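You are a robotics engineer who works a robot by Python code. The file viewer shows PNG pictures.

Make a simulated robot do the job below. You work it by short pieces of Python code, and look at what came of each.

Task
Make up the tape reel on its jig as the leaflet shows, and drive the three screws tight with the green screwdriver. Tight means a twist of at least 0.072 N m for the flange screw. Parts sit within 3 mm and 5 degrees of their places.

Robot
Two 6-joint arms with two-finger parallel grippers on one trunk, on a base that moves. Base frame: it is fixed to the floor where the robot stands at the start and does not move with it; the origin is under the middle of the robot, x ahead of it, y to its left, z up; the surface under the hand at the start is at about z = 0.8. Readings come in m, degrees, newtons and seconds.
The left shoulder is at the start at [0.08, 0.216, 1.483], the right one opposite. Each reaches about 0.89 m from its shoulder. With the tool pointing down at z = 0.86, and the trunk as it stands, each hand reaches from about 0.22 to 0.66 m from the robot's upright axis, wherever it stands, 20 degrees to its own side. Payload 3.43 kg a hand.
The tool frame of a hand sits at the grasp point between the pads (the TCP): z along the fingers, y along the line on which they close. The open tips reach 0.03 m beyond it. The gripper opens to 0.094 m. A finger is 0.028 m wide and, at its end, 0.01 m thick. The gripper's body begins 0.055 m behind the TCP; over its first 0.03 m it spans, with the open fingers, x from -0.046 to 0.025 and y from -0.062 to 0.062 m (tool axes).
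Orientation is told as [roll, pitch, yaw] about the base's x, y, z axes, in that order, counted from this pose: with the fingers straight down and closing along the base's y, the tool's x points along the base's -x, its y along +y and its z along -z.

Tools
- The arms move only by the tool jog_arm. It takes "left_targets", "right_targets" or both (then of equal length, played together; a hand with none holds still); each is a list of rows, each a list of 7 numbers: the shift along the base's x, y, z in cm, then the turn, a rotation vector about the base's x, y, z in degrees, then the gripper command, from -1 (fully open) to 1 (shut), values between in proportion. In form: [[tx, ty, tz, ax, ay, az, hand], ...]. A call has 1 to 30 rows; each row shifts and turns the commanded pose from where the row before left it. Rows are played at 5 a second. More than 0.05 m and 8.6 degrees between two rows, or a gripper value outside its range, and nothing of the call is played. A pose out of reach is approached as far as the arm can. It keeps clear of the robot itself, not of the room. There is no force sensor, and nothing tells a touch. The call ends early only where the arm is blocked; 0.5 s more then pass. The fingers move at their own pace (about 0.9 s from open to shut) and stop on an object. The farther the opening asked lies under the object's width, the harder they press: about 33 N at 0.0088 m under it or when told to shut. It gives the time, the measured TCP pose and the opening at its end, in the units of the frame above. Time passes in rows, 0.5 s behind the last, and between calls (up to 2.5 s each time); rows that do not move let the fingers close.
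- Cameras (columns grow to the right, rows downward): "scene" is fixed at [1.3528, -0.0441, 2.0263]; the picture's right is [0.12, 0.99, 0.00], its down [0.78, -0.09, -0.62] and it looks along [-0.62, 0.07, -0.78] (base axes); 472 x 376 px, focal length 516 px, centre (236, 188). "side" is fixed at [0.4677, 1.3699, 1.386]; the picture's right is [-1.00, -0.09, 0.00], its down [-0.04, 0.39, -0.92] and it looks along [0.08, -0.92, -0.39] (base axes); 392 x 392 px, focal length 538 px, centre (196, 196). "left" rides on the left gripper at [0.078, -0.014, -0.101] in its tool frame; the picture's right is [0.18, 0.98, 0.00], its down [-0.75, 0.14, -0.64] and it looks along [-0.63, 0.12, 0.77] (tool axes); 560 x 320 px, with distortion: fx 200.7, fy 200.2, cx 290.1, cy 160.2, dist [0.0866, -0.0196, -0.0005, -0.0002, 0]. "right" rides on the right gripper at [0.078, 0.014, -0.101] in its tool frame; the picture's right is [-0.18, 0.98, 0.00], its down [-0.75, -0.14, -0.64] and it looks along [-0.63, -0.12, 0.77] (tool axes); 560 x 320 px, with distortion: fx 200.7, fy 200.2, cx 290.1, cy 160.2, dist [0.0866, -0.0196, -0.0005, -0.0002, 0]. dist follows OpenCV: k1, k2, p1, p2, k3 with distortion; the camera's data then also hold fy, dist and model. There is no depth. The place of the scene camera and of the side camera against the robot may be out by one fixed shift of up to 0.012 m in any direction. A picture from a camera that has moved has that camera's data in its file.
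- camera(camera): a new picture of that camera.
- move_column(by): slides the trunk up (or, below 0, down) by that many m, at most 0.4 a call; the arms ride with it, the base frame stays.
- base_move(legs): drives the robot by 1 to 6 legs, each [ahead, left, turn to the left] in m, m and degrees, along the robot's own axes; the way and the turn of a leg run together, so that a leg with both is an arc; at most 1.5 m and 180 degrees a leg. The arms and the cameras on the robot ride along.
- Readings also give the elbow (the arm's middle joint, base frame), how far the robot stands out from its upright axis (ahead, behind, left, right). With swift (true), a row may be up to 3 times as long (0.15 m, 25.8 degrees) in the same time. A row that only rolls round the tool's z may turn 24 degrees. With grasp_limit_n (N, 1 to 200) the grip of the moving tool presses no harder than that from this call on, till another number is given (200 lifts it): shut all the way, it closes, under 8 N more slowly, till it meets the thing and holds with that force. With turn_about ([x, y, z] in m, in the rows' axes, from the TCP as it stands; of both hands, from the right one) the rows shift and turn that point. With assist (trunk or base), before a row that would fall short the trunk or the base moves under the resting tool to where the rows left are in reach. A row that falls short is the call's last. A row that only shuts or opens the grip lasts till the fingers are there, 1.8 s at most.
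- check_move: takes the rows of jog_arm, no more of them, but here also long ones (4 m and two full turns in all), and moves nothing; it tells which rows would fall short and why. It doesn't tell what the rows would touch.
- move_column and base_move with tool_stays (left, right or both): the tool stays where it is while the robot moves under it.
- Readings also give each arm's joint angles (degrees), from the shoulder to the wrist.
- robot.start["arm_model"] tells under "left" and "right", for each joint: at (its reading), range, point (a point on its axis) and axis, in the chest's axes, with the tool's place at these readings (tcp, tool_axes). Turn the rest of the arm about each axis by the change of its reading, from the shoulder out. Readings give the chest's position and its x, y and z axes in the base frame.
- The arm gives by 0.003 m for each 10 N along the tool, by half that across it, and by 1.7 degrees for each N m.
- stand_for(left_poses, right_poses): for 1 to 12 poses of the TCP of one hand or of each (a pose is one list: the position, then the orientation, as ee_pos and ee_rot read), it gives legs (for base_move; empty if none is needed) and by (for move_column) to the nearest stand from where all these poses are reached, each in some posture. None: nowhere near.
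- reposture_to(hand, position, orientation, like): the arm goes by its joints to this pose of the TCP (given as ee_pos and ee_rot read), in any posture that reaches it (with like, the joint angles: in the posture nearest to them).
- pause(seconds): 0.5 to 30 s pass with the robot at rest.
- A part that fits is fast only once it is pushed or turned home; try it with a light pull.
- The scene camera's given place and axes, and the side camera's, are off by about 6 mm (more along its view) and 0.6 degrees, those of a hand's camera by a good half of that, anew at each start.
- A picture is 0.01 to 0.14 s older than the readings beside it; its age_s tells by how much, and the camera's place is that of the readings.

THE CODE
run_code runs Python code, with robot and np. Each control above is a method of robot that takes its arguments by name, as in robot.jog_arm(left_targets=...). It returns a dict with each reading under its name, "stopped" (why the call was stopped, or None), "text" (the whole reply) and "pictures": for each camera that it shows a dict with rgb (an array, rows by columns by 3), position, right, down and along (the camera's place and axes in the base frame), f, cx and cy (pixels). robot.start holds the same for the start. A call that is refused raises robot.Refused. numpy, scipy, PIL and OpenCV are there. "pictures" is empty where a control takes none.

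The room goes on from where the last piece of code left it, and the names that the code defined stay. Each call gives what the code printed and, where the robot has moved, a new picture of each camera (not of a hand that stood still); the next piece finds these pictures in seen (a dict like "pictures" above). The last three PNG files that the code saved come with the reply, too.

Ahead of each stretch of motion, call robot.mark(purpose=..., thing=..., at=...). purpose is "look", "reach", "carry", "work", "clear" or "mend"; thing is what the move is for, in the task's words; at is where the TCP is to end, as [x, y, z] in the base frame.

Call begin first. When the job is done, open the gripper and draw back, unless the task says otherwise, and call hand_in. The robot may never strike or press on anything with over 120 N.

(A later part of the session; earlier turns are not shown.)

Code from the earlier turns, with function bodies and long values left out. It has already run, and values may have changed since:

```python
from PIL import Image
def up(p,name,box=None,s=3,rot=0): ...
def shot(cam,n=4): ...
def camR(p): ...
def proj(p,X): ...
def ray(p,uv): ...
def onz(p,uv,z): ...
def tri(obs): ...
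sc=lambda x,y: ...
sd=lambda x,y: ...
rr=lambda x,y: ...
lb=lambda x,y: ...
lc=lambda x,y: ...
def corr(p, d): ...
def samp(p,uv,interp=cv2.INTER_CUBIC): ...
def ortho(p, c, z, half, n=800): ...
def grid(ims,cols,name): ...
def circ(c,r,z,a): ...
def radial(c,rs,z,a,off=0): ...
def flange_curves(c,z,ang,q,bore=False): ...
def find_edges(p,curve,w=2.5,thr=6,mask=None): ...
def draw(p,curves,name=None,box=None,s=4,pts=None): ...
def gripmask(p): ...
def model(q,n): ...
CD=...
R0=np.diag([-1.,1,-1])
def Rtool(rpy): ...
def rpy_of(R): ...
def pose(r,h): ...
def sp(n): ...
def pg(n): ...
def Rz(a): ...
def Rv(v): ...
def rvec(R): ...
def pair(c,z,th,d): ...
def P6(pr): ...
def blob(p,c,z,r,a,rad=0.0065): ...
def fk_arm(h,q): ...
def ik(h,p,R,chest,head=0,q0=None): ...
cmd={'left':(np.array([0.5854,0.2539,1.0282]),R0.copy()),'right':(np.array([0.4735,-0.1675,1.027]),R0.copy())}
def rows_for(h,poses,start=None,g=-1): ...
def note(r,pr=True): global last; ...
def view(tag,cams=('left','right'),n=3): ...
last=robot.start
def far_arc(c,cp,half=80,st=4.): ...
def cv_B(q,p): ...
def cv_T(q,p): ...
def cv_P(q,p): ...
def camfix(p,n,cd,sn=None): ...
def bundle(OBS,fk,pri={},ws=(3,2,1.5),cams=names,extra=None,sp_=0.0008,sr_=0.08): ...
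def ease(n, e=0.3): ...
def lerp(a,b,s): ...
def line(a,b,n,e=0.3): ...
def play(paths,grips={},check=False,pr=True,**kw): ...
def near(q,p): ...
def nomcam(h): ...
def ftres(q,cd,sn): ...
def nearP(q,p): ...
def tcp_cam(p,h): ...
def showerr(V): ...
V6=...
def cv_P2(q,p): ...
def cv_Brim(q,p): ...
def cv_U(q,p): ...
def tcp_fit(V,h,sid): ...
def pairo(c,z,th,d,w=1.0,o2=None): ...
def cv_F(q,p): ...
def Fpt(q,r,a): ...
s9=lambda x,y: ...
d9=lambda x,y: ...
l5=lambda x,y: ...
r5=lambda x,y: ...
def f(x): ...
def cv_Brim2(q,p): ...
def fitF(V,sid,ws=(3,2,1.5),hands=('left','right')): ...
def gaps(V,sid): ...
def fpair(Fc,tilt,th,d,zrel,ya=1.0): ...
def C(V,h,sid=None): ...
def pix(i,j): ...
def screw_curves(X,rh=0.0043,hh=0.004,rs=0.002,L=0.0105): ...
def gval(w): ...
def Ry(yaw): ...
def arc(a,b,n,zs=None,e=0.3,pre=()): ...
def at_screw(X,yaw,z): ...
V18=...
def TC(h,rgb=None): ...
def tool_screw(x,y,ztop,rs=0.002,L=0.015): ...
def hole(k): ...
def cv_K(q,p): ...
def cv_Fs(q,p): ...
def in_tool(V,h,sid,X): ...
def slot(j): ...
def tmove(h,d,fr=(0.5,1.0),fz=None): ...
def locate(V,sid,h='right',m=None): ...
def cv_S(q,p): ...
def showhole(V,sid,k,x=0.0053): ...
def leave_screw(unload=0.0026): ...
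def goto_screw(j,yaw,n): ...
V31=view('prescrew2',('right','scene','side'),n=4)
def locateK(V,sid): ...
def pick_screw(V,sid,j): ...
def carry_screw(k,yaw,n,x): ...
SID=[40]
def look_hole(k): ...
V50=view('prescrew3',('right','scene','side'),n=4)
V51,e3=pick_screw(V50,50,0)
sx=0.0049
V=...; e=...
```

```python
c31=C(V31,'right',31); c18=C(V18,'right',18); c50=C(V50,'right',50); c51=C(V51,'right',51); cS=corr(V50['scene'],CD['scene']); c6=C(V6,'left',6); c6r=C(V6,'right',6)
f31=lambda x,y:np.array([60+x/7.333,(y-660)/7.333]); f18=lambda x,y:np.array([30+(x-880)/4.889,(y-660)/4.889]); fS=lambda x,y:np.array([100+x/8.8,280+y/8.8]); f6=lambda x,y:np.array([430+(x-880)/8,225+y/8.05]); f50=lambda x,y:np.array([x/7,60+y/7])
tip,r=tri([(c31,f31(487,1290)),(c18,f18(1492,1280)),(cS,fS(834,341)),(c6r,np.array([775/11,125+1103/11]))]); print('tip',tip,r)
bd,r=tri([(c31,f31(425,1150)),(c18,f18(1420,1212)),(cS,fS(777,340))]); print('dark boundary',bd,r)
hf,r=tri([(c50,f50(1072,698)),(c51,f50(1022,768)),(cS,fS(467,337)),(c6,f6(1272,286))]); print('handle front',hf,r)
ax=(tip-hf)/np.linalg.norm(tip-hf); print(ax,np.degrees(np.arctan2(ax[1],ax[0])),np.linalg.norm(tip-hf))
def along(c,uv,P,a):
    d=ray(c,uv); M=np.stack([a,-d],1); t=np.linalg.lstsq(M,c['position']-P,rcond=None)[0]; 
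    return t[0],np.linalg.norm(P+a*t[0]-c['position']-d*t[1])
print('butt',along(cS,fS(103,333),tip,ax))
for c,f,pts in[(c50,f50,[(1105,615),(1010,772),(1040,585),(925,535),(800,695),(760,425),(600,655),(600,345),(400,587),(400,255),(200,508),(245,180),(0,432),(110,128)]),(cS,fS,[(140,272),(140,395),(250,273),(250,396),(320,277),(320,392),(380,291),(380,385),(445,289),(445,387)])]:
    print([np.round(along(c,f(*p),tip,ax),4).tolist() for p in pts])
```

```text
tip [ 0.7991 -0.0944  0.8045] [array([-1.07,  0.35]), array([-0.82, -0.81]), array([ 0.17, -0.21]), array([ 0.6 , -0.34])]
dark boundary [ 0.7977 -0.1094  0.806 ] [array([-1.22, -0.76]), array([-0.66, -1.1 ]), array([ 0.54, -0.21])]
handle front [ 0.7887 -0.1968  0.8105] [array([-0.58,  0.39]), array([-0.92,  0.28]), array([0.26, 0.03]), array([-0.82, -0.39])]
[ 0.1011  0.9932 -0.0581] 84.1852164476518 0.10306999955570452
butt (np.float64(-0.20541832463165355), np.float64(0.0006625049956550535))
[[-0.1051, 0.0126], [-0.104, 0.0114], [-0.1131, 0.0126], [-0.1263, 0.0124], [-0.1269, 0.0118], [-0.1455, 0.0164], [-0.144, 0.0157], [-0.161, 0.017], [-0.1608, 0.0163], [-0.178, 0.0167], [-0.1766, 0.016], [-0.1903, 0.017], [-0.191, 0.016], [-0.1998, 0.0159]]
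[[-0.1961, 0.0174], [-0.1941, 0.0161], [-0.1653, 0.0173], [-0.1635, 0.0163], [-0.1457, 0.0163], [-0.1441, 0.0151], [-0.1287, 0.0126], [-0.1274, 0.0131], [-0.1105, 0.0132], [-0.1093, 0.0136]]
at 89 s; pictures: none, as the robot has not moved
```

```python
DT=tip.copy(); DA=ax.copy()   # driver tip, unit axis toward the tip
def Rfrom(x,z):
    z=np.array(z,float); z/=np.linalg.norm(z); x=np.array(x,float); x=x-z*(x@z); x/=np.linalg.norm(x); return np.stack([x,np.cross(z,x),z],1)
def pickpose(sx_,s=0.122,zt=0.0185):
    R=Rfrom(DA*sx_,np.array([0,0,-1.])-DA*(DA@[0,0,-1.])); P=DT-DA*s; return (P-R@[0,0,zt],R)
base=np.array([0.085,0.085]); hd=20
for sx_ in(1,-1):
    pp=pickpose(sx_); print(pp[0],rpy_of(pp[1]),ik('right',*pp,np.r_[base,1.384],hd,[0,30,0,60,0,-90,90*sx_]))
for ch in(1.48,1.5):
  for k in range(3): print('drive',ch,k,[ik('left',np.r_[hole(k)[:2],z],R0,np.r_[base,ch],hd) for z in(1.01,1.035)])
def handpose(P,az,sx_,zt=0.0185):
    R=Rfrom([0,0,-sx_],[np.cos(np.radians(az)),np.sin(np.radians(az)),0]); return (np.array(P)-R@[0,0,zt],R)
def track(h,ps,chest,head,q0):
    out=[];q=q0
    for p,R in ps:
        q,ok=ik(h,p,R,chest,head,q); out.append((q,ok))
    return out
for sx_ in(1,-1):
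  for az in(20,50,80):
    pp=pickpose(sx_); a=(pp[0]+[-0.03,0,0.13],pp[1]); b=handpose([0.60,-0.04,0.965],az,sx_)
    tr=track('right',line(a,b,12,0),np.r_[base,1.49],hd,[20,30,0,60,0,-90,90*sx_]); print(sx_,az,np.linalg.norm(rvec(b[1]@a[1].T)).round(),[o[1] for o in tr].count(True),tr[3][0],tr[7][0],tr[-1][0])
print(ik('left',[0.60,-0.04,1.02],R0,np.r_[base,1.49],hd),ik('left',[0.60,-0.04,1.09],R0,np.r_[base,1.49],hd))
up(V50['scene'],'a.png',(180,0,320,200),5); up(V50['side'],'b.png',(250,100,392,392),3.5)
```

```text
[ 0.7869 -0.2145  0.8301] [  0.      -3.3331 -95.8148] (array([ 31.4,  39.8,   0. ,  39.6,  -3.4, -79.1,  85. ]), np.True_)
[ 0.7869 -0.2145  0.8301] [ 0.      3.3331 84.1852] (array([ 31.5,  39.8,   0. ,  39.7,  -3.4, -79.1, -95. ]), np.True_)
drive 1.48 0 [(array([ -41.1,   28. ,    0. ,   75.4,    0. , -103.4,   21.1]), np.True_), (array([ -41.1,   28.6,    0. ,   78.8,    0. , -107.5,   21.1]), np.True_)]
drive 1.48 1 [(array([ -47.4,   17.5,   -0. ,   91.6,    0. , -109.1,   27.4]), np.True_), (array([ -47.4,   18.5,   -0. ,   94.7,    0. , -113.3,   27.4]), np.True_)]
drive 1.48 2 [(array([ -49.9,   31. ,    0. ,   70.4,    0. , -101.4,   29.9]), np.True_), (array([ -49.9,   31.5,   -0. ,   74. ,    0. , -105.5,   29.9]), np.True_)]
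drive 1.5 0 [(array([ -41.1,   27.6,   -0. ,   72.3,    0. , -100. ,   21.1]), np.True_), (array([ -41.1,   28.1,    0. ,   76.1,    0. , -104.2,   21.1]), np.True_)]
drive 1.5 1 [(array([ -47.4,   16.9,   -0. ,   88.8,    0. , -105.8,   27.4]), np.True_), (array([ -47.4,   17.7,    0. ,   92.2,    0. , -110. ,   27.4]), np.True_)]
drive 1.5 2 [(array([-49.9,  30.8,   0. ,  67.1,   0. , -97.9,  29.9]), np.True_), (array([ -49.9,   31.1,    0. ,   71.1,    0. , -102.2,   29.9]), np.True_)]
1 20 135.0 12 [ 22.4   0.3   0.   96.4 -15.1 -64.5  65.8] [ 18.2 -19.5  -0.   99.7 -26.8 -15.6  52.7] [ 29.4 -23.    0.   86.  -51.2  39.1  44. ]
1 50 155.0 12 [ 28.7  -1.6  -0.   97.7   0.3 -58.3  49.8] [ 38.2 -16.2   0.   95.   70.9 -35.3 -50.7] [  48.5   -9.4    0.    75.6   94.7  -79.5 -114.2]
1 80 177.0 12 [ 35.7  -1.   -0.   95.7  19.4 -58.2  31.6] [ 49.1  -5.3  -0.   82.   78.8 -67.1 -61.3] [  47.4   10.3    0.    53.    82.  -105.5 -117.7]
-1 20 135.0 12 [  22.4    0.3   -0.    96.4  -15.1  -64.5 -114.2] [  18.2  -19.5   -0.    99.7  -26.7  -15.6 -127.5] [  29.5  -23.1   -0.    86.1  -51.2   39.1 -136. ]
-1 50 155.0 6 [  28.8   -1.6   -0.    97.7    0.4  -58.3 -130.3] [  38.3  -16.2    0.    95.    70.8  -35.4 -230.6] [  48.5   -9.4   -0.    75.7   94.7  -79.5 -294.1]
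-1 80 177.0 5 [  35.7   -1.    -0.    95.7   19.5  -58.2 -148.4] [  49.1   -5.3   -0.    82.    78.8  -67.1 -241.3] [  47.4   10.3   -0.    53.    82.  -105.5 -297.7]
(array([-54.6,  54.3,   0. ,  27.1,   0. , -81.4,  34.6]), np.True_) (array([-54.6,  50.9,   0. ,  46.4,   0. , -97.4,  34.6]), np.True_)
at 89 s; pictures: a.png, b.png
```

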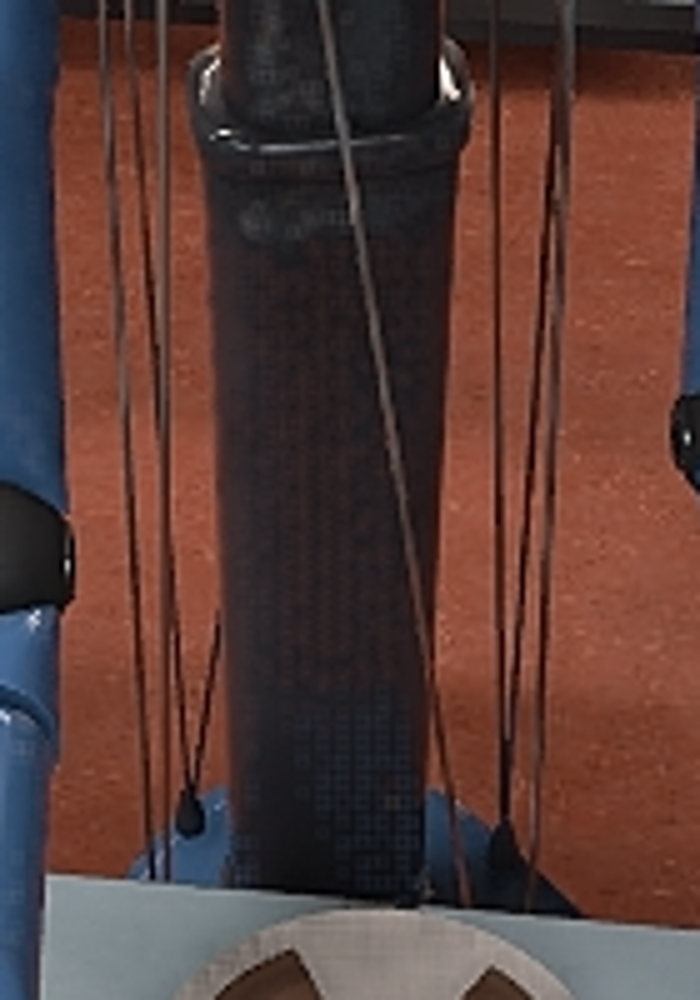

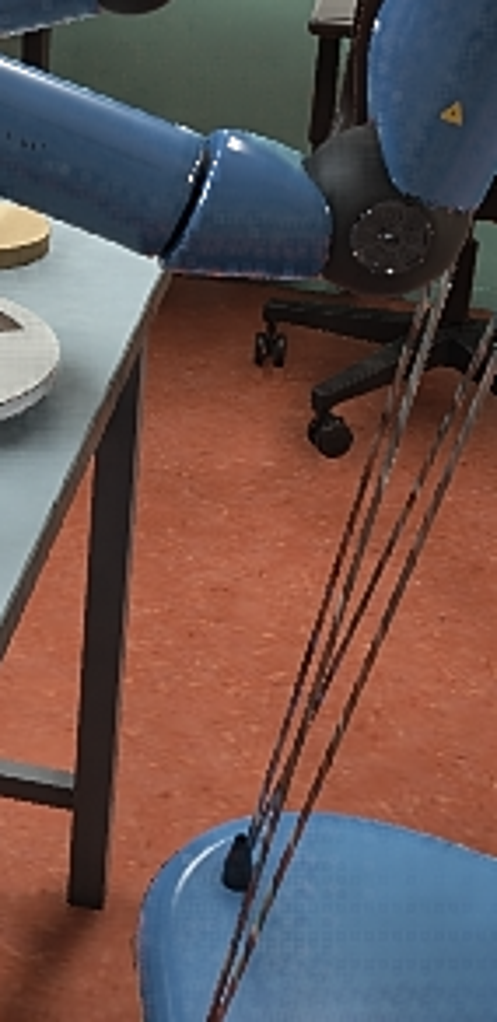

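```python
leave_screw(0.0003); V,e=look_hole(2); showhole(V,SID[0],2,sx)
p,R=cmd['right']
ps=[(p+[0,0,0.003],R),(p+[0,0,0.009],R),(p+[0.002,-0.001,0.017],R),(p+[0.008,-0.005,0.024],R),(p+[0.014,-0.009,0.028],R)]
play({'right':ps},{'right':[gval(0.018),gval(0.018),gval(0.022),gval(0.03),gval(0.04)]},pr=False); V70=view('above3',('right','scene','side'))
robot.mark(purpose='reach',thing='green screwdriver',at=[float(v) for v in pickpose(1,0.118,0.0215)[0]])
r=robot.base_move(legs=[[0.009,-0.06,20]],tool_stays='both'); note(r); print(r['text'][-300:])
V71=view('base2',('left','right','scene','side')); showerr(V71)
up(V71['right'],'b.png',(150,0,420,150),6)
```

```text
cam in tool right [  77.1   15.1 -100.3] vs cmd [ 78.1  16.8 -99.5]
SN [-0.8  0.9  1. ] [0.04 0.11 0.07]
hole in tool [0.0049 0.001  0.0342]
 cam in tool right [  78.    13.5 -100.5] vs cmd [  76.8   17.4 -101.3]
t 95.2 stopped None chest [0.0848, 0.0837, 1.3836] base [0.0837, 0.0827, 20.1]
left [0.5574 0.3323 0.9048] [0.1, 0.3, -80.1] open 0.0938 err mm [ 2.4 -2.7 -0.2] [ 0.3 -0.  -0.1] [-17.8, 19.2, 0.0, 87.7, -0.2, -106.9, -82.2]
right [0.5658 0.0297 0.8963] [0.0, 0.0, -74.1] open 0.0402 err mm [ 0.9 -2.4  1.2] [-0.  -0.  -0.3] [-0.1, 1.2, 0.0, 109.7, 0.0, -110.9, 94.1]
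1]
right_elbow: [0.2787, -0.0768, 1.0193]
trunk travel left (down, up): [-0.715, 0.125]
robot x, y, heading: [0.0837, 0.0827, 20.1]
stands out: [0.591, 0.387, 0.382, 0.377]
chest position: [0.0848, 0.0837, 1.3836]
chest axes: [[0.9405, 0.3397, -0.0003], [-0.3397, 0.9405, 0.0002], [0.0004, 0.0, 1.0]]
 cam in tool left [  76.7  -16.2 -100. ] vs cmd [  73.1  -14.3 -100.2]
 cam in tool right [  78.1   14.6 -101. ] vs cmd [  75.4   15.1 -102.2]
left tcp from cam - cmd [ 0.6 -4.7 -1.4] [ 0.27  0.09 -0.12]
right tcp from cam - cmd [ 1.2 -2.5  0.9] [ 0.06  0.04 -0.24]
at 95 s; pictures: scene, right, side, a.png, b.png
```

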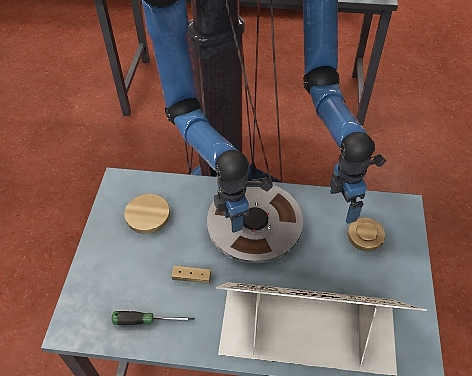

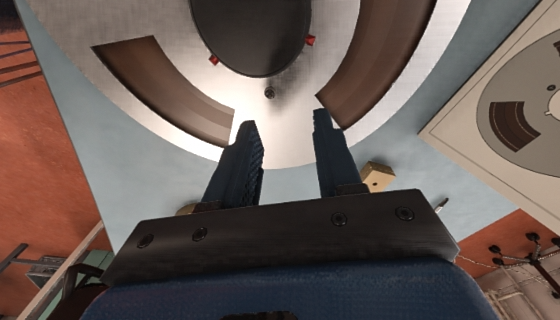

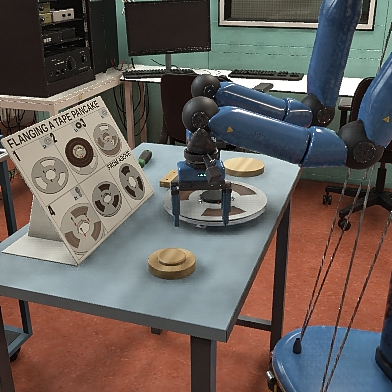

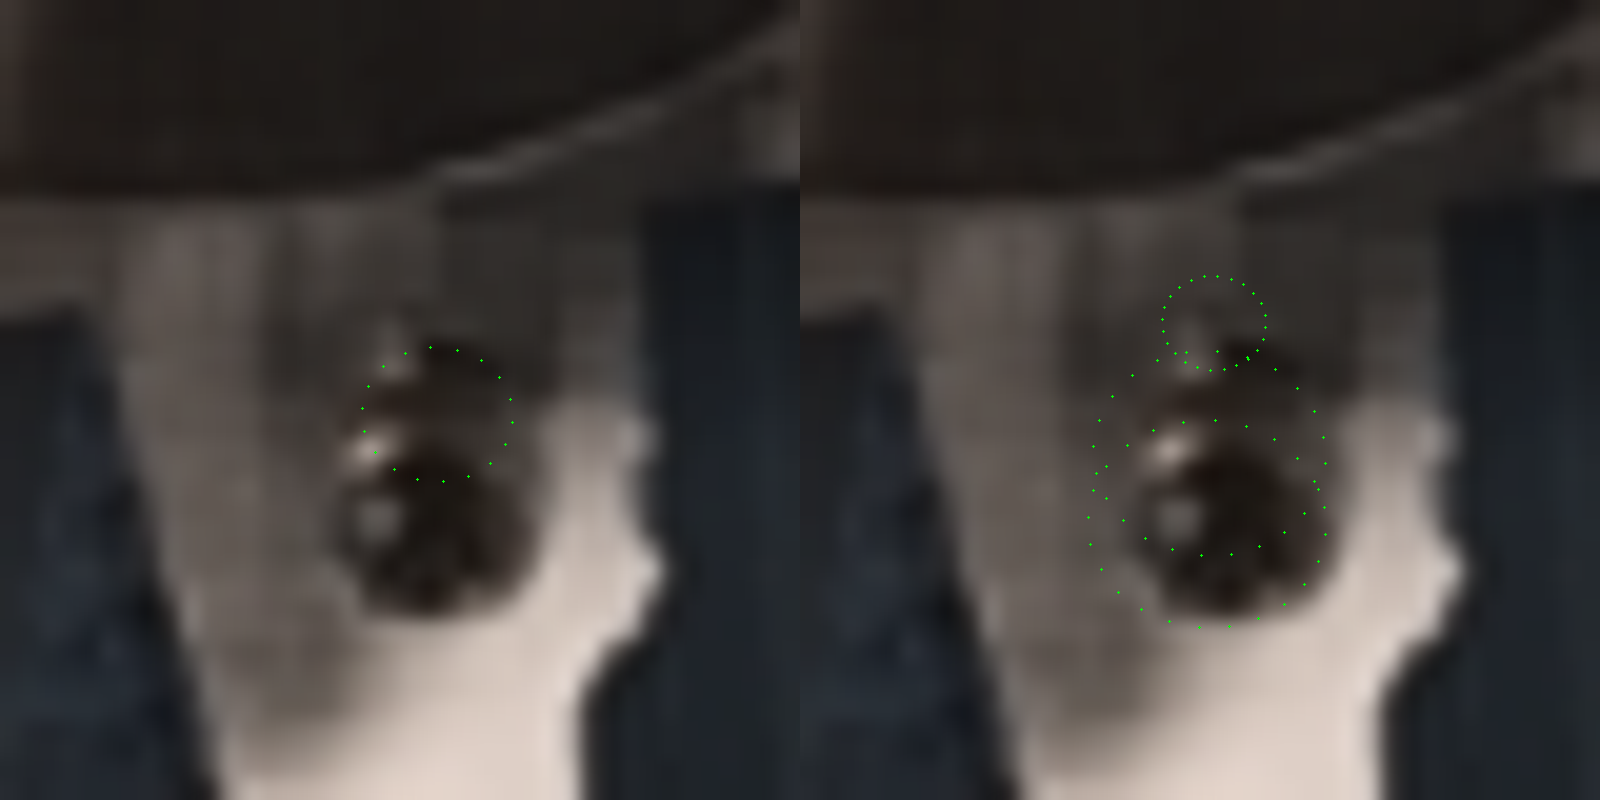

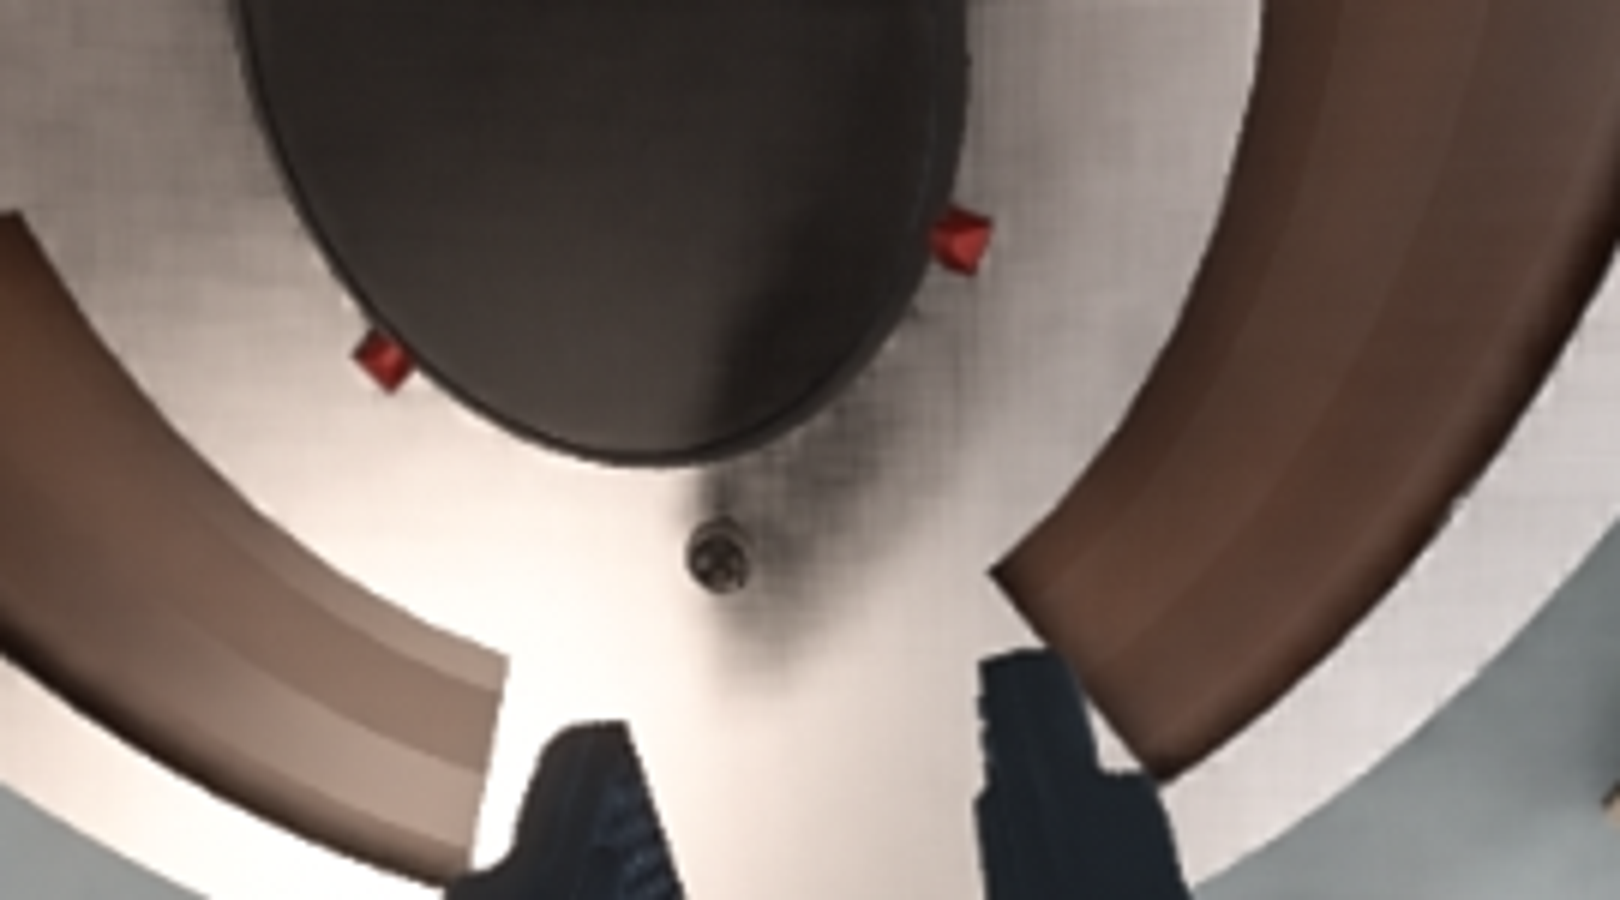

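```python
cmd['left']=(cmd['left'][0]+[0.001,-0.003,-0.0005],cmd['left'][1]); cmd['right']=(cmd['right'][0]+[0.0005,-0.0022,0.0008],Rz(-0.2)@cmd['right'][1])
t1=robot.check_move(right_targets=[[20,-35,0,0,0,0,0]])['text']; t2=robot.check_move(right_targets=[[28,-28,0,0,0,0,0]])['text']; print(t1,'|',t2)
pp=pickpose(1,0.118,0.0215); pre=(pp[0]+[0,0,0.03],pp[1])
ps=arc(cmd['right'],pre,14,[(0.5,0.895)])
r=play({'right':ps},check=True)
if 'every row' in t1 and 'every row' not in t2 and 'every row is in reach' in r['text']:
    play({'right':ps},{'right':gval(0.05)},grasp_limit_n=200); V72=view('predriver',('right','scene','side')); showerr(V72)
    def driver_curves(tp,a,side,w=1.0):
        prof=[(0.003,0.0012),(0.008,0.002),(0.015,0.0022),(0.03,0.0025),(0.05,0.0025),(0.07,0.0025),(0.09,0.0025),(0.102,0.0025),(0.106,0.012),(0.113,0.012),(0.12,0.0117),(0.127,0.0115),(0.136,0.013),(0.145,0.015),(0.16,0.0155),(0.175,0.0155),(0.19,0.0155),(0.2,0.014)]
        return [np.array([tp-a*s+side*r*g for s,r in prof]) for g in(-1,1)]+[np.array([tp,tp-a*0.205])]
    draw(C(V72,'right'),driver_curves(DT,DA,pp[1][:,1]),'a.png',(200,0,380,210),6)
```

```text
every row is in reach | right hand would fall short: row 1 (row 1: the arm is stretched; short by 0.012 m and 0.0 degrees; the last pose is in reach with the trunk moved by -0.05 m; with assist the robot looks for a place from which the rows are in reach)
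every row is in reach {'right_targets': (np.float64(3.35), np.float64(2.25))}
t 98.4 stopped None chest [0.0847, 0.0837, 1.3836] base [0.0837, 0.0827, 20.1]
left [0.5572 0.3323 0.9047] [0.1, 0.3, -80.1] open 0.0938 err mm [1.2 0.3 0.2] [ 0.3 -0.  -0.1] [-17.8, 19.2, 0.0, 87.7, -0.2, -106.8, -82.2]
right [ 0.7866 -0.2103  0.8621] [0.1, -3.2, -95.7] open 0.0499 err mm [-0.7  0.1 -0.7] [ 0.1 -0.1  0.1] [30.8, 37.4, 0.0, 50.0, -3.2, -87.0, 84.9]
 cam in tool right [  77.    15.2 -100.5] vs cmd [  76.8   14.1 -100. ]
right tcp from cam - cmd [ 0.  -1.1 -1.5] [ 0.25 -0.15  0.08]
at 98 s; pictures: scene, right, side, a.png
```

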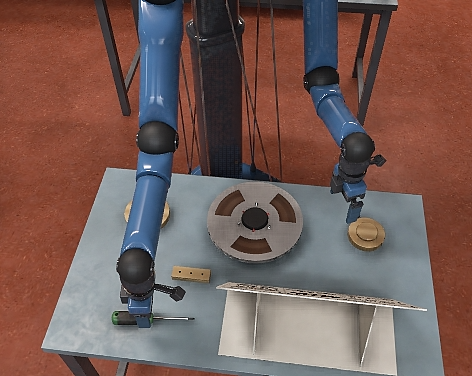

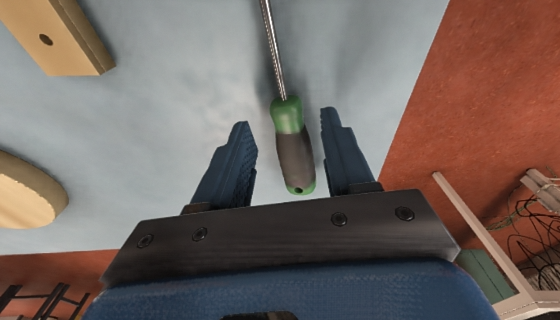

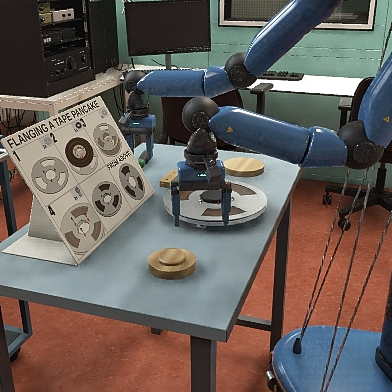

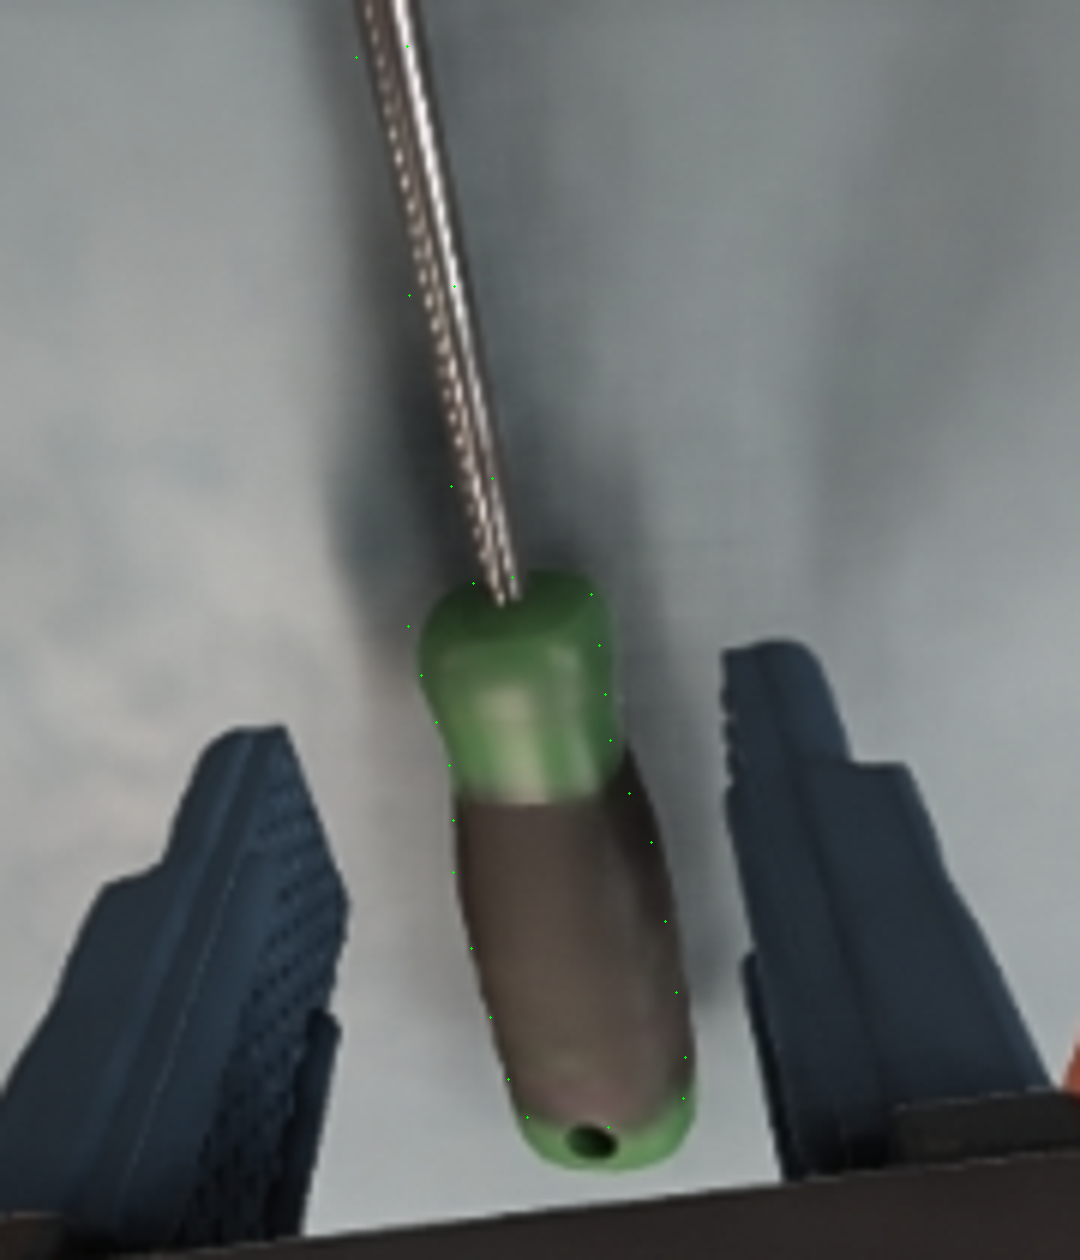

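```python
gp=(pp[0]+pp[1]@[-0.0018,0.0012,0]+[0,0,0.0008],pp[1])
ps=[lerp(cmd['right'],gp,s) for s in (0.12,0.38,0.66,0.88,1.0)]
play({'right':ps},{'right':[gval(0.048),gval(0.045),gval(0.042),gval(0.038),gval(0.036)]},pr=False); V73=view('atdriver',('right',))
play({'right':[gp]},{'right':1.0}); V74=view('gripdriver',('right','scene')); showerr(V74)
PICK=(cmd['right'][0].copy(),cmd['right'][1].copy()); PICKread=pose(last,'right')
def tool_driver(h,rgb,o,a,side): 
    return TC(h,rgb),driver_curves(np.array(o),np.array(a,float),np.array(side,float))
ims=[]
for V in(V73,V74):
    c,cu=tool_driver('right',V['right']['rgb'],[0.118,0,0.0223],[1,0,0],[0,1,0]); ims.append(draw(c,cu,None,(220,0,360,210),5))
grid(ims,2,'a.png')
```

```text
cam in tool right [  77.6   14.7 -102.9] vs cmd [  76.8   15.7 -102.1]
t 102.3 stopped None chest [0.0849, 0.0837, 1.3836] base [0.0837, 0.0827, 20.1]
left [0.5574 0.3323 0.9047] [0.0, 0.3, -80.1] open 0.0938 err mm [1.4 0.3 0.2] [ 0.3  0.1 -0.1] [-17.8, 19.2, 0.0, 87.7, -0.2, -106.9, -82.2]
right [ 0.7901 -0.2147  0.8339] [0.1, -3.2, -95.7] open 0.0271 err mm [ 1.8 -2.4  0.2] [ 0.1 -0.1  0.1] [31.2, 40.0, 0.0, 40.1, -3.3, -79.9, 85.0]
 cam in tool right [  76.9   13.  -101.3] vs cmd [  74.5   14.7 -101.6]
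right tcp from cam - cmd [ 0.2 -3.4  0.3] [ 0.2  -0.08  0.02]
at 102 s; pictures: scene, right, side, a.png
```

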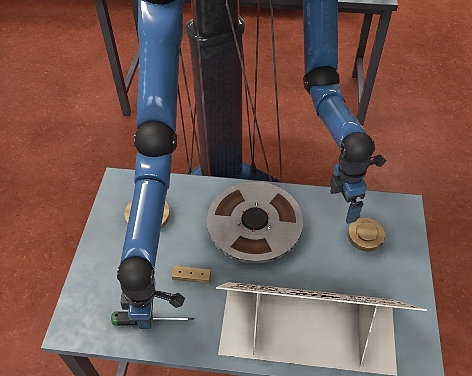

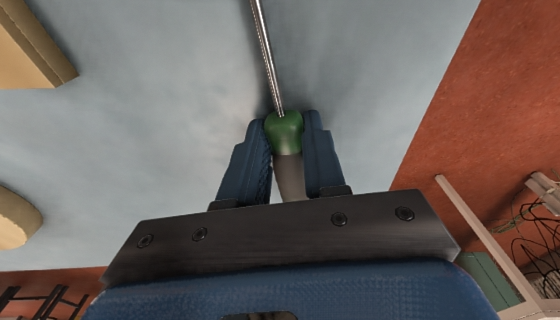

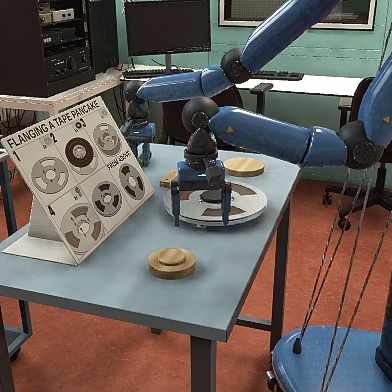

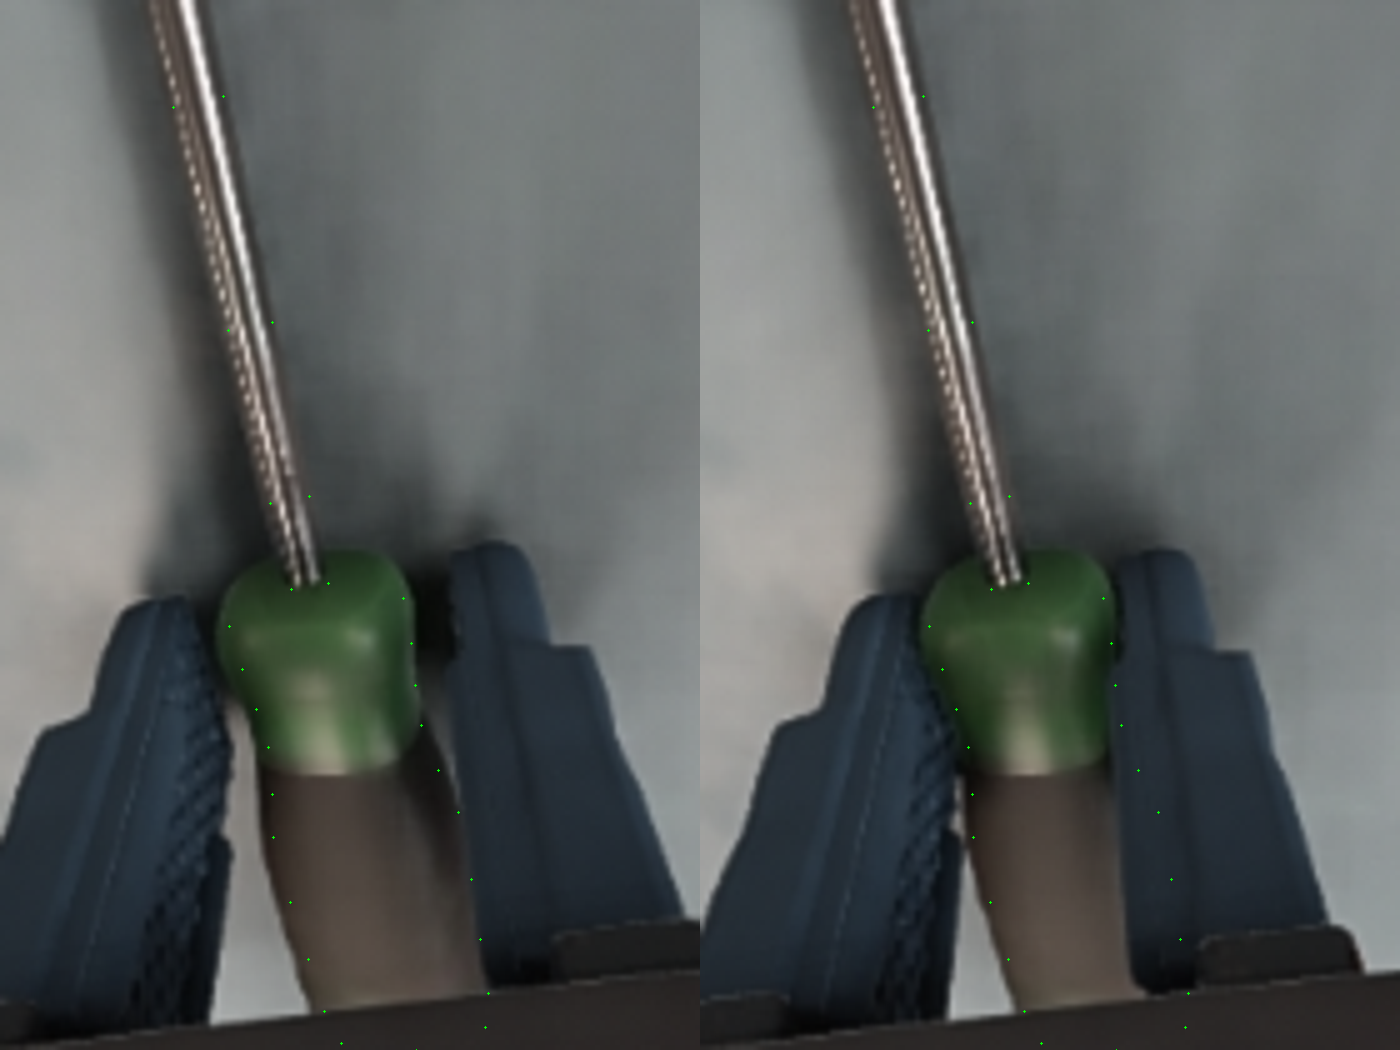

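```python
HO=np.r_[hole(2)[:2],0.868]   # tip at hand-over
AZ=58
def rpose_for_tip(tp,az): return handpose(np.array(tp)+[0,0,0.118],az,1,0.0223)
robot.mark(purpose='carry',thing='green screwdriver',at=[float(v) for v in rpose_for_tip(HO,AZ)[0]])
r=robot.move_column(by=0.11)
for h in cmd: cmd[h]=(cmd[h][0]+[0,0,0.11],cmd[h][1])
note(r); V75=view('lifted',('left','right','scene','side')); showerr(V75)
c,cu=tool_driver('right',V75['right']['rgb'],[0.118,0,0.0223],[1,0,0],[0,1,0]); draw(c,cu,'a.png',(220,0,360,210),5)
chest=np.array(last['chest position']); HD=20.05
b=rpose_for_tip(HO,AZ); a=cmd['right']
N=26; ss=ease(N,0.2); ps=[]
for i,s_ in enumerate(ss):
    p,R=lerp(a,b,s_); p=p+[0,0,0.035*np.sin(np.pi*s_)]; ps.append((p,R))
tr=track('right',ps,chest,HD,last['right_joint angles'])
for (p,R),(q,ok) in list(zip(ps,tr))[::2]: print(p,(p+R@[0.118,0,0.0223]),'cam',(p+R@[0.09,0.014,-0.1])[2].round(3),q,ok)
```

```text
t 104.2 stopped None chest [0.0864, 0.0842, 1.4928] base [0.0837, 0.0827, 20.1]
left [0.5571 0.3324 1.0165] [0.0, 0.3, -80.1] open 0.0938 err mm [1.1 0.4 2. ] [ 0.3  0.1 -0.1] [-17.8, 19.3, 0.0, 87.7, -0.2, -106.9, -82.2]
right [ 0.7893 -0.2158  0.9431] [0.0, -3.2, -95.8] open 0.0271 err mm [ 1.  -3.5 -0.6] [ 0.1 -0.   0. ] [31.2, 40.0, 0.0, 40.2, -3.3, -79.9, 85.0]
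 cam in tool left [ 77.1 -15.9 -99. ] vs cmd [  76.8  -14.6 -101.4]
 cam in tool right [  78.    14.4 -102.3] vs cmd [  74.4   15.7 -101.7]
left tcp from cam - cmd [ 0.1 -1.2 -0. ] [ 0.19 -0.07 -0.03]
right tcp from cam - cmd [ 1.  -3.8  0.5] [0.14 0.08 0.04]
[ 0.7872 -0.2112  0.9445] [ 0.7981 -0.0952  0.9151] cam 1.039 [ 31.1  38.1  -0.   43.8  -3.4 -81.1  84.7] True
[ 0.778  -0.2022  0.9501] [ 0.7823 -0.0865  0.9185] cam 1.043 [ 30.2  31.2  -0.   56.8  -3.8 -82.8  81.3] True
[ 0.7595 -0.1844  0.9611] [ 0.7514 -0.0705  0.9239] cam 1.049 [ 28.6  20.9   0.   74.3  -4.1 -81.4  74.3] True
[ 0.7357 -0.1613  0.9743] [ 0.7134 -0.053   0.9275] cam 1.05 [ 26.9  10.   -0.   89.7  -3.  -74.8  64.9] True
[ 0.7118 -0.1382  0.9856] [ 0.6786 -0.0385  0.9275] cam 1.043 [ 25.8   0.5  -0.   99.9   0.2 -64.6  54.2] True
[ 0.6879 -0.1151  0.9942] [ 0.6478 -0.0265  0.9238] cam 1.029 [ 25.5  -7.9   0.  105.9   6.8 -52.4  40.3] True
[ 0.664  -0.092   0.9999] [ 0.6216 -0.0161  0.917 ] cam 1.01 [ 26.4 -14.7  -0.  108.1  20.4 -40.4  19. ] True
[ 0.6401 -0.0689  1.0024] [ 0.6    -0.0065  0.9079] cam 0.988 [ 28.4 -19.5  -0.  107.1  45.2 -33.7 -14.3] True
[ 0.6162 -0.0457  1.0018] [0.5831 0.0034 0.8973] cam 0.963 [ 31.2 -21.9  -0.  103.7  72.7 -37.1 -51.2] True
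[ 0.5923 -0.0226  0.9986] [0.5701 0.0144 0.8866] cam 0.938 [ 34.  -22.2   0.   98.8  88.7 -48.1 -77.8] True
[0.5685 0.0005 0.9935] [0.5605 0.0276 0.8768] cam 0.916 [ 35.8 -20.9   0.   93.1  95.  -60.9 -95.9] True
[0.5501 0.0182 0.9888] [0.5546 0.0396 0.8707] cam 0.902 [  36.   -19.3    0.    88.8   96.3  -70.1 -106.9] True
[0.541  0.0271 0.9863] [0.552  0.0462 0.8683] cam 0.897 [  35.7  -18.4   -0.    86.9   96.2  -74.3 -111.8] True
at 104 s; pictures: scene, right, left, side, a.png
```

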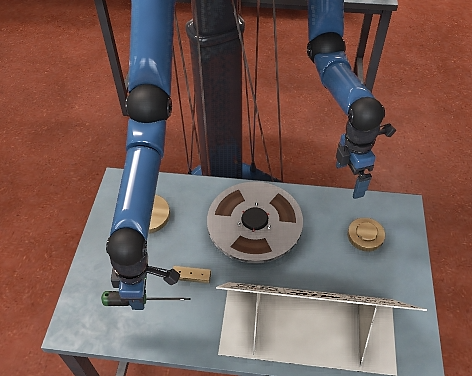

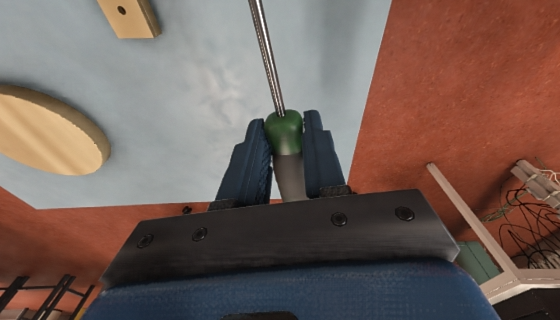

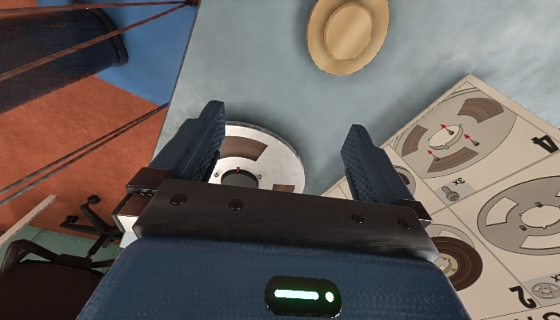

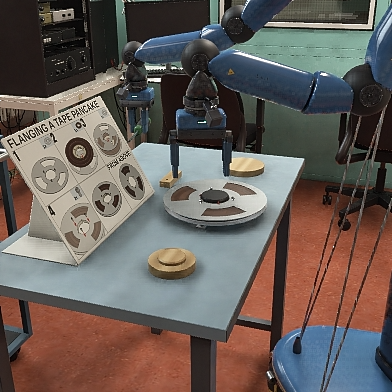

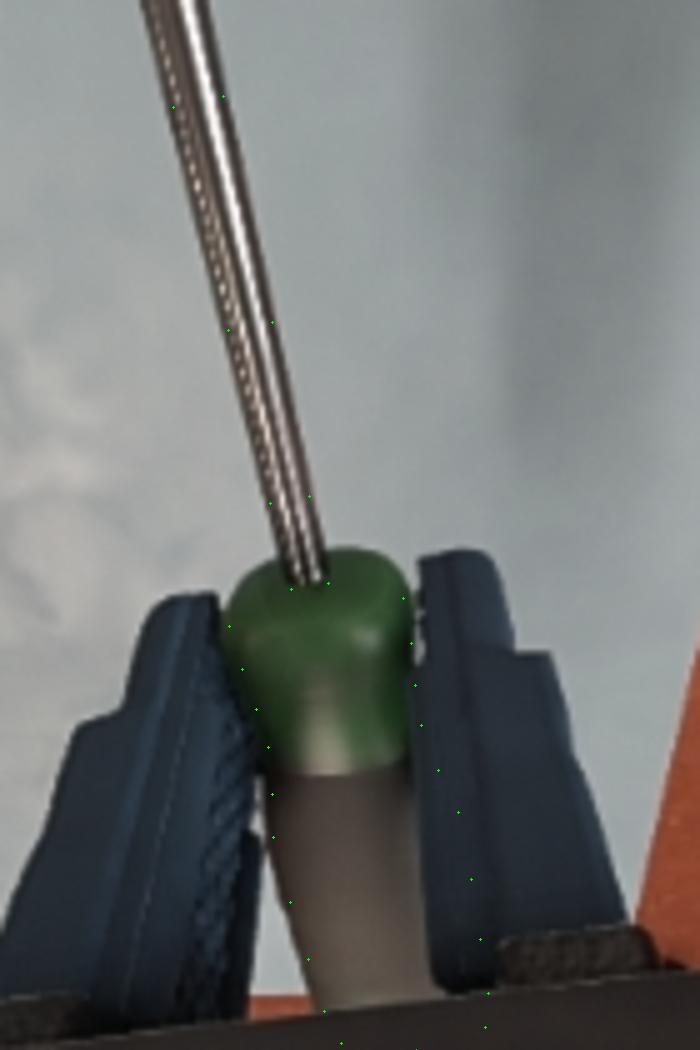

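```python
cmd['right']=(cmd['right'][0]+[0.0005,-0.002,0],cmd['right'][1])
a=cmd['right']; ps=[]
for i,s_ in enumerate(ss):
    p,R=lerp(a,b,s_); ps.append((p+[0,0,0.035*np.sin(np.pi*s_)],R))
RL=Ry(AZ-90); LH=(HO+[0,0,0.176],RL); Lpre=(LH[0]+RL@[0.032,0,0],RL)
s2=np.r_[np.zeros(6),ease(N-6,0.35)]
pl=[]
for s_ in s2:
    p,R=lerp(cmd['left'],Lpre,s_); pl.append((p+np.array([-0.02,0,0.008])*np.sin(np.pi*s_),R))
r=play({'right':ps,'left':pl},check=True)
if 'every row is in reach' in r['text']:
    play({'right':ps,'left':pl},{'left':np.interp(s2,[0.3,0.9],[-1,gval(0.06)])}); V76=view('handover0',('left','right','scene','side')); showerr(V76)
    up(V76['left'],'a.png',(170,30,410,210),6); up(V76['right'],'b.png',(170,0,410,210),6)
    grid([np.array(Image.fromarray(V76[n]['rgb']).crop(bx).resize((800,1000),Image.BICUBIC)) for n,bx in(('scene',(190,120,290,245)),('side',(150,80,250,205)))],2,'c.png')
```

```text
right hand would fall short: row 16, 17, 18, 19, 20, 21, 22, 23, 24, 25 (row 16: the arm would meet the robot's body; short by 0.016 m and 8.0 degrees; the last pose is in reach with the trunk moved by -0.7 m; with assist the robot looks for a place from which the rows are in reach) {'right_targets': (np.float64(1.8), np.float64(7.74)), 'left_targets': (np.float64(2.15), np.float64(3.69))}
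at 104 s; pictures: scene, side
```

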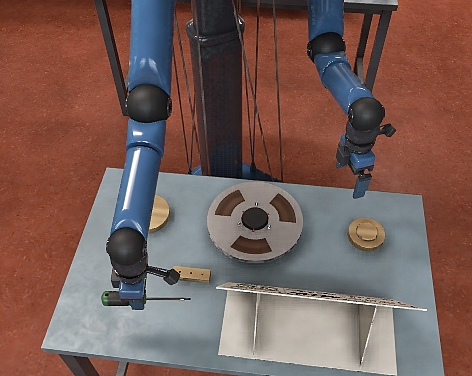

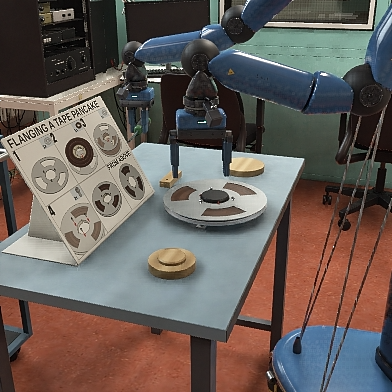

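```python
LB=np.array([0.722,-0.008,0.80]); LT=np.array([0.858,-0.040,1.075]); LU=np.array([0.237,0.9715,0])
leafpts=np.array([LB+(LT-LB)*u+LU*v for u in np.linspace(0,1,30) for v in np.linspace(0,0.42,22)]+[[0.93,-0.06,0.8],[0.85,-0.04,0.8]])
handpts=np.array([[x,y,z] for x in(-0.046,0.025) for y in(-0.062,0.062) for z in(-0.055,-0.12)]+[[x,y,0.03] for x in(-.014,.014) for y in(-.03,.03)]+[[0.10,0.014,-0.10],[0.118,0,0.0223],[0.06,0,0.0223],[-0.087,0,0.0223]])
def clear(p,R):
    X=handpts@R.T+p; return np.linalg.norm(X[:,None]-leafpts[None],axis=-1).min(),X[:,2].min()
def swing(a,b,N,w=0.10,bump=(0,-0.02,0.03)):
    out=[]
    for s_ in ease(N,0.17):
        R=lerp(a,b,s_)[1]; k=np.array([0,0,-w]); P=(a[0]+a[1]@k)*(1-s_)+(b[0]+b[1]@k)*s_+np.array(bump)*np.sin(np.pi*s_)
        out.append((P-R@k,R))
    return out
for az in(72,80):
  for w in(0.08,0.14):
    b=rpose_for_tip(HO,az); ps=swing(cmd['right'],b,28,w); tr=track('right',ps,chest,HD,last['right_joint angles']); qs=np.array([t[0] for t in tr]); cl=np.array([clear(*p) for p in ps])
    print(az,w,'ok',all(t[1] for t in tr),'minJ2',qs[:,1].min(),'min|J6|',np.abs(qs[:,5]).min(),'max dq',np.abs(np.diff(qs,axis=0)).max(0),'end',qs[-1],'leaf',cl[:,0].min().round(3),'zmin',cl[:,1].min().round(3))
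    play({'right':ps},check=True)
```

```text
72 0.08 ok True minJ2 -10.6 min|J6| 47.2 max dq [ 0.9  4.5  0.   7.2  9.   5.  12.5] end [  37.6  -10.1    0.    80.    90.1  -89.6 -110.1] leaf 0.069 zmin 0.868
every row is in reach {'right_targets': (np.float64(2.2), np.float64(7.36))}
72 0.14 ok True minJ2 -10.1 min|J6| 46.5 max dq [ 0.6  3.7  0.   5.9  8.6  5.2 12. ] end [  37.6  -10.1   -0.    80.    90.1  -89.6 -110.1] leaf 0.072 zmin 0.868
every row is in reach {'right_targets': (np.float64(2.65), np.float64(7.36))}
80 0.08 ok True minJ2 -6.4 min|J6| 51.0 max dq [ 1.   4.4  0.   7.1  8.5  5.1 12. ] end [  37.3   -5.2    0.    75.3   87.5  -96.8 -110. ] leaf 0.067 zmin 0.868
every row is in reach {'right_targets': (np.float64(2.18), np.float64(7.61))}
80 0.14 ok True minJ2 -5.2 min|J6| 49.5 max dq [ 0.6  3.5  0.   5.6  8.3  5.3 11.5] end [  37.3   -5.2   -0.    75.3   87.5  -96.8 -110. ] leaf 0.063 zmin 0.868
every row is in reach {'right_targets': (np.float64(2.63), np.float64(7.61))}
at 104 s; pictures: scene, side
```

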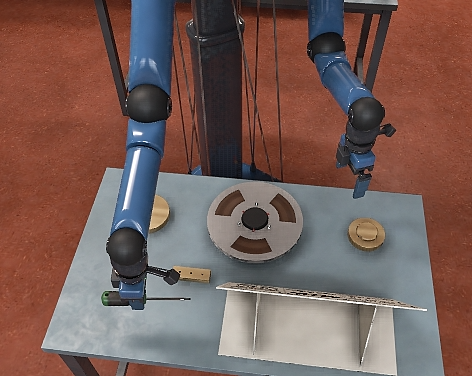

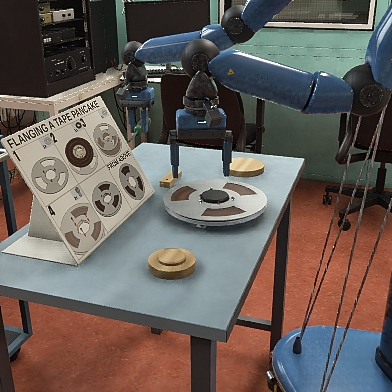

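```python
AZ=75; b=rpose_for_tip(HO,AZ); N=28; LIFTED=(cmd['right'][0].copy(),cmd['right'][1].copy()); ps=swing(cmd['right'],b,N,0.10)
RL=Ry(AZ-90); LH=(HO+[0,0,0.176],RL); Lpre=(LH[0]+RL@[0.032,0,0],RL)
s2=np.r_[np.zeros(8),ease(N-8,0.35)]; pl=[]
for s_ in s2:
    p,R=lerp(cmd['left'],Lpre,s_); pl.append((p+np.array([-0.025,0,0.012])*np.sin(np.pi*s_),R))
r=play({'right':ps,'left':pl},check=True)
if 'every row is in reach' in r['text']:
    play({'right':ps,'left':pl},{'left':np.interp(s2,[0.3,0.9],[-1,gval(0.06)])}); V76=view('handover0',('left','right','scene','side')); showerr(V76)
    up(V76['left'],'a.png',(170,30,410,210),6); up(V76['right'],'b.png',(170,0,410,210),6)
    grid([np.array(Image.fromarray(V76[n]['rgb']).crop(bx).resize((800,1000),Image.BICUBIC)) for n,bx in(('scene',(190,120,290,245)),('side',(150,80,250,205)))],2,'c.png')
```

```text
every row is in reach {'right_targets': (np.float64(2.34), np.float64(7.46)), 'left_targets': (np.float64(2.25), np.float64(5.0))}
t 110.4 stopped None chest [0.0859, 0.0843, 1.4928] base [0.0837, 0.0827, 20.1]
left [0.5214 0.0545 1.0436] [0.2, 0.5, -15.2] open 0.06 err mm [ 0.7 -0.9 -0.4] [ 0.3  0.4 -0.2] [-50.7, 26.4, 0.0, 81.8, -0.1, -108.7, 15.6]
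right [0.5468 0.0254 0.9868] [103.7, -89.8, -28.7] open 0.0271 err mm [ 0.9 -0.2  0.8] [ 0.1  0.2 -0. ] [37.1, -7.9, 0.0, 78.0, 89.3, -92.2, -109.7]
 cam in tool left [  78.3  -14.8 -101. ] vs cmd [  76.6  -15.5 -101.2]
 cam in tool right [  79.4   15.1 -100.5] vs cmd [  78.6   14.4 -100.3]
left tcp from cam - cmd [ 0.3 -1.5 -0.8] [ 0.32  0.54 -0.31]
right tcp from cam - cmd [ 0.3  1.  -0.5] [-0.03  0.19  0.04]
at 110 s; pictures: scene, right, left, side, a.png, b.png, c.png
```

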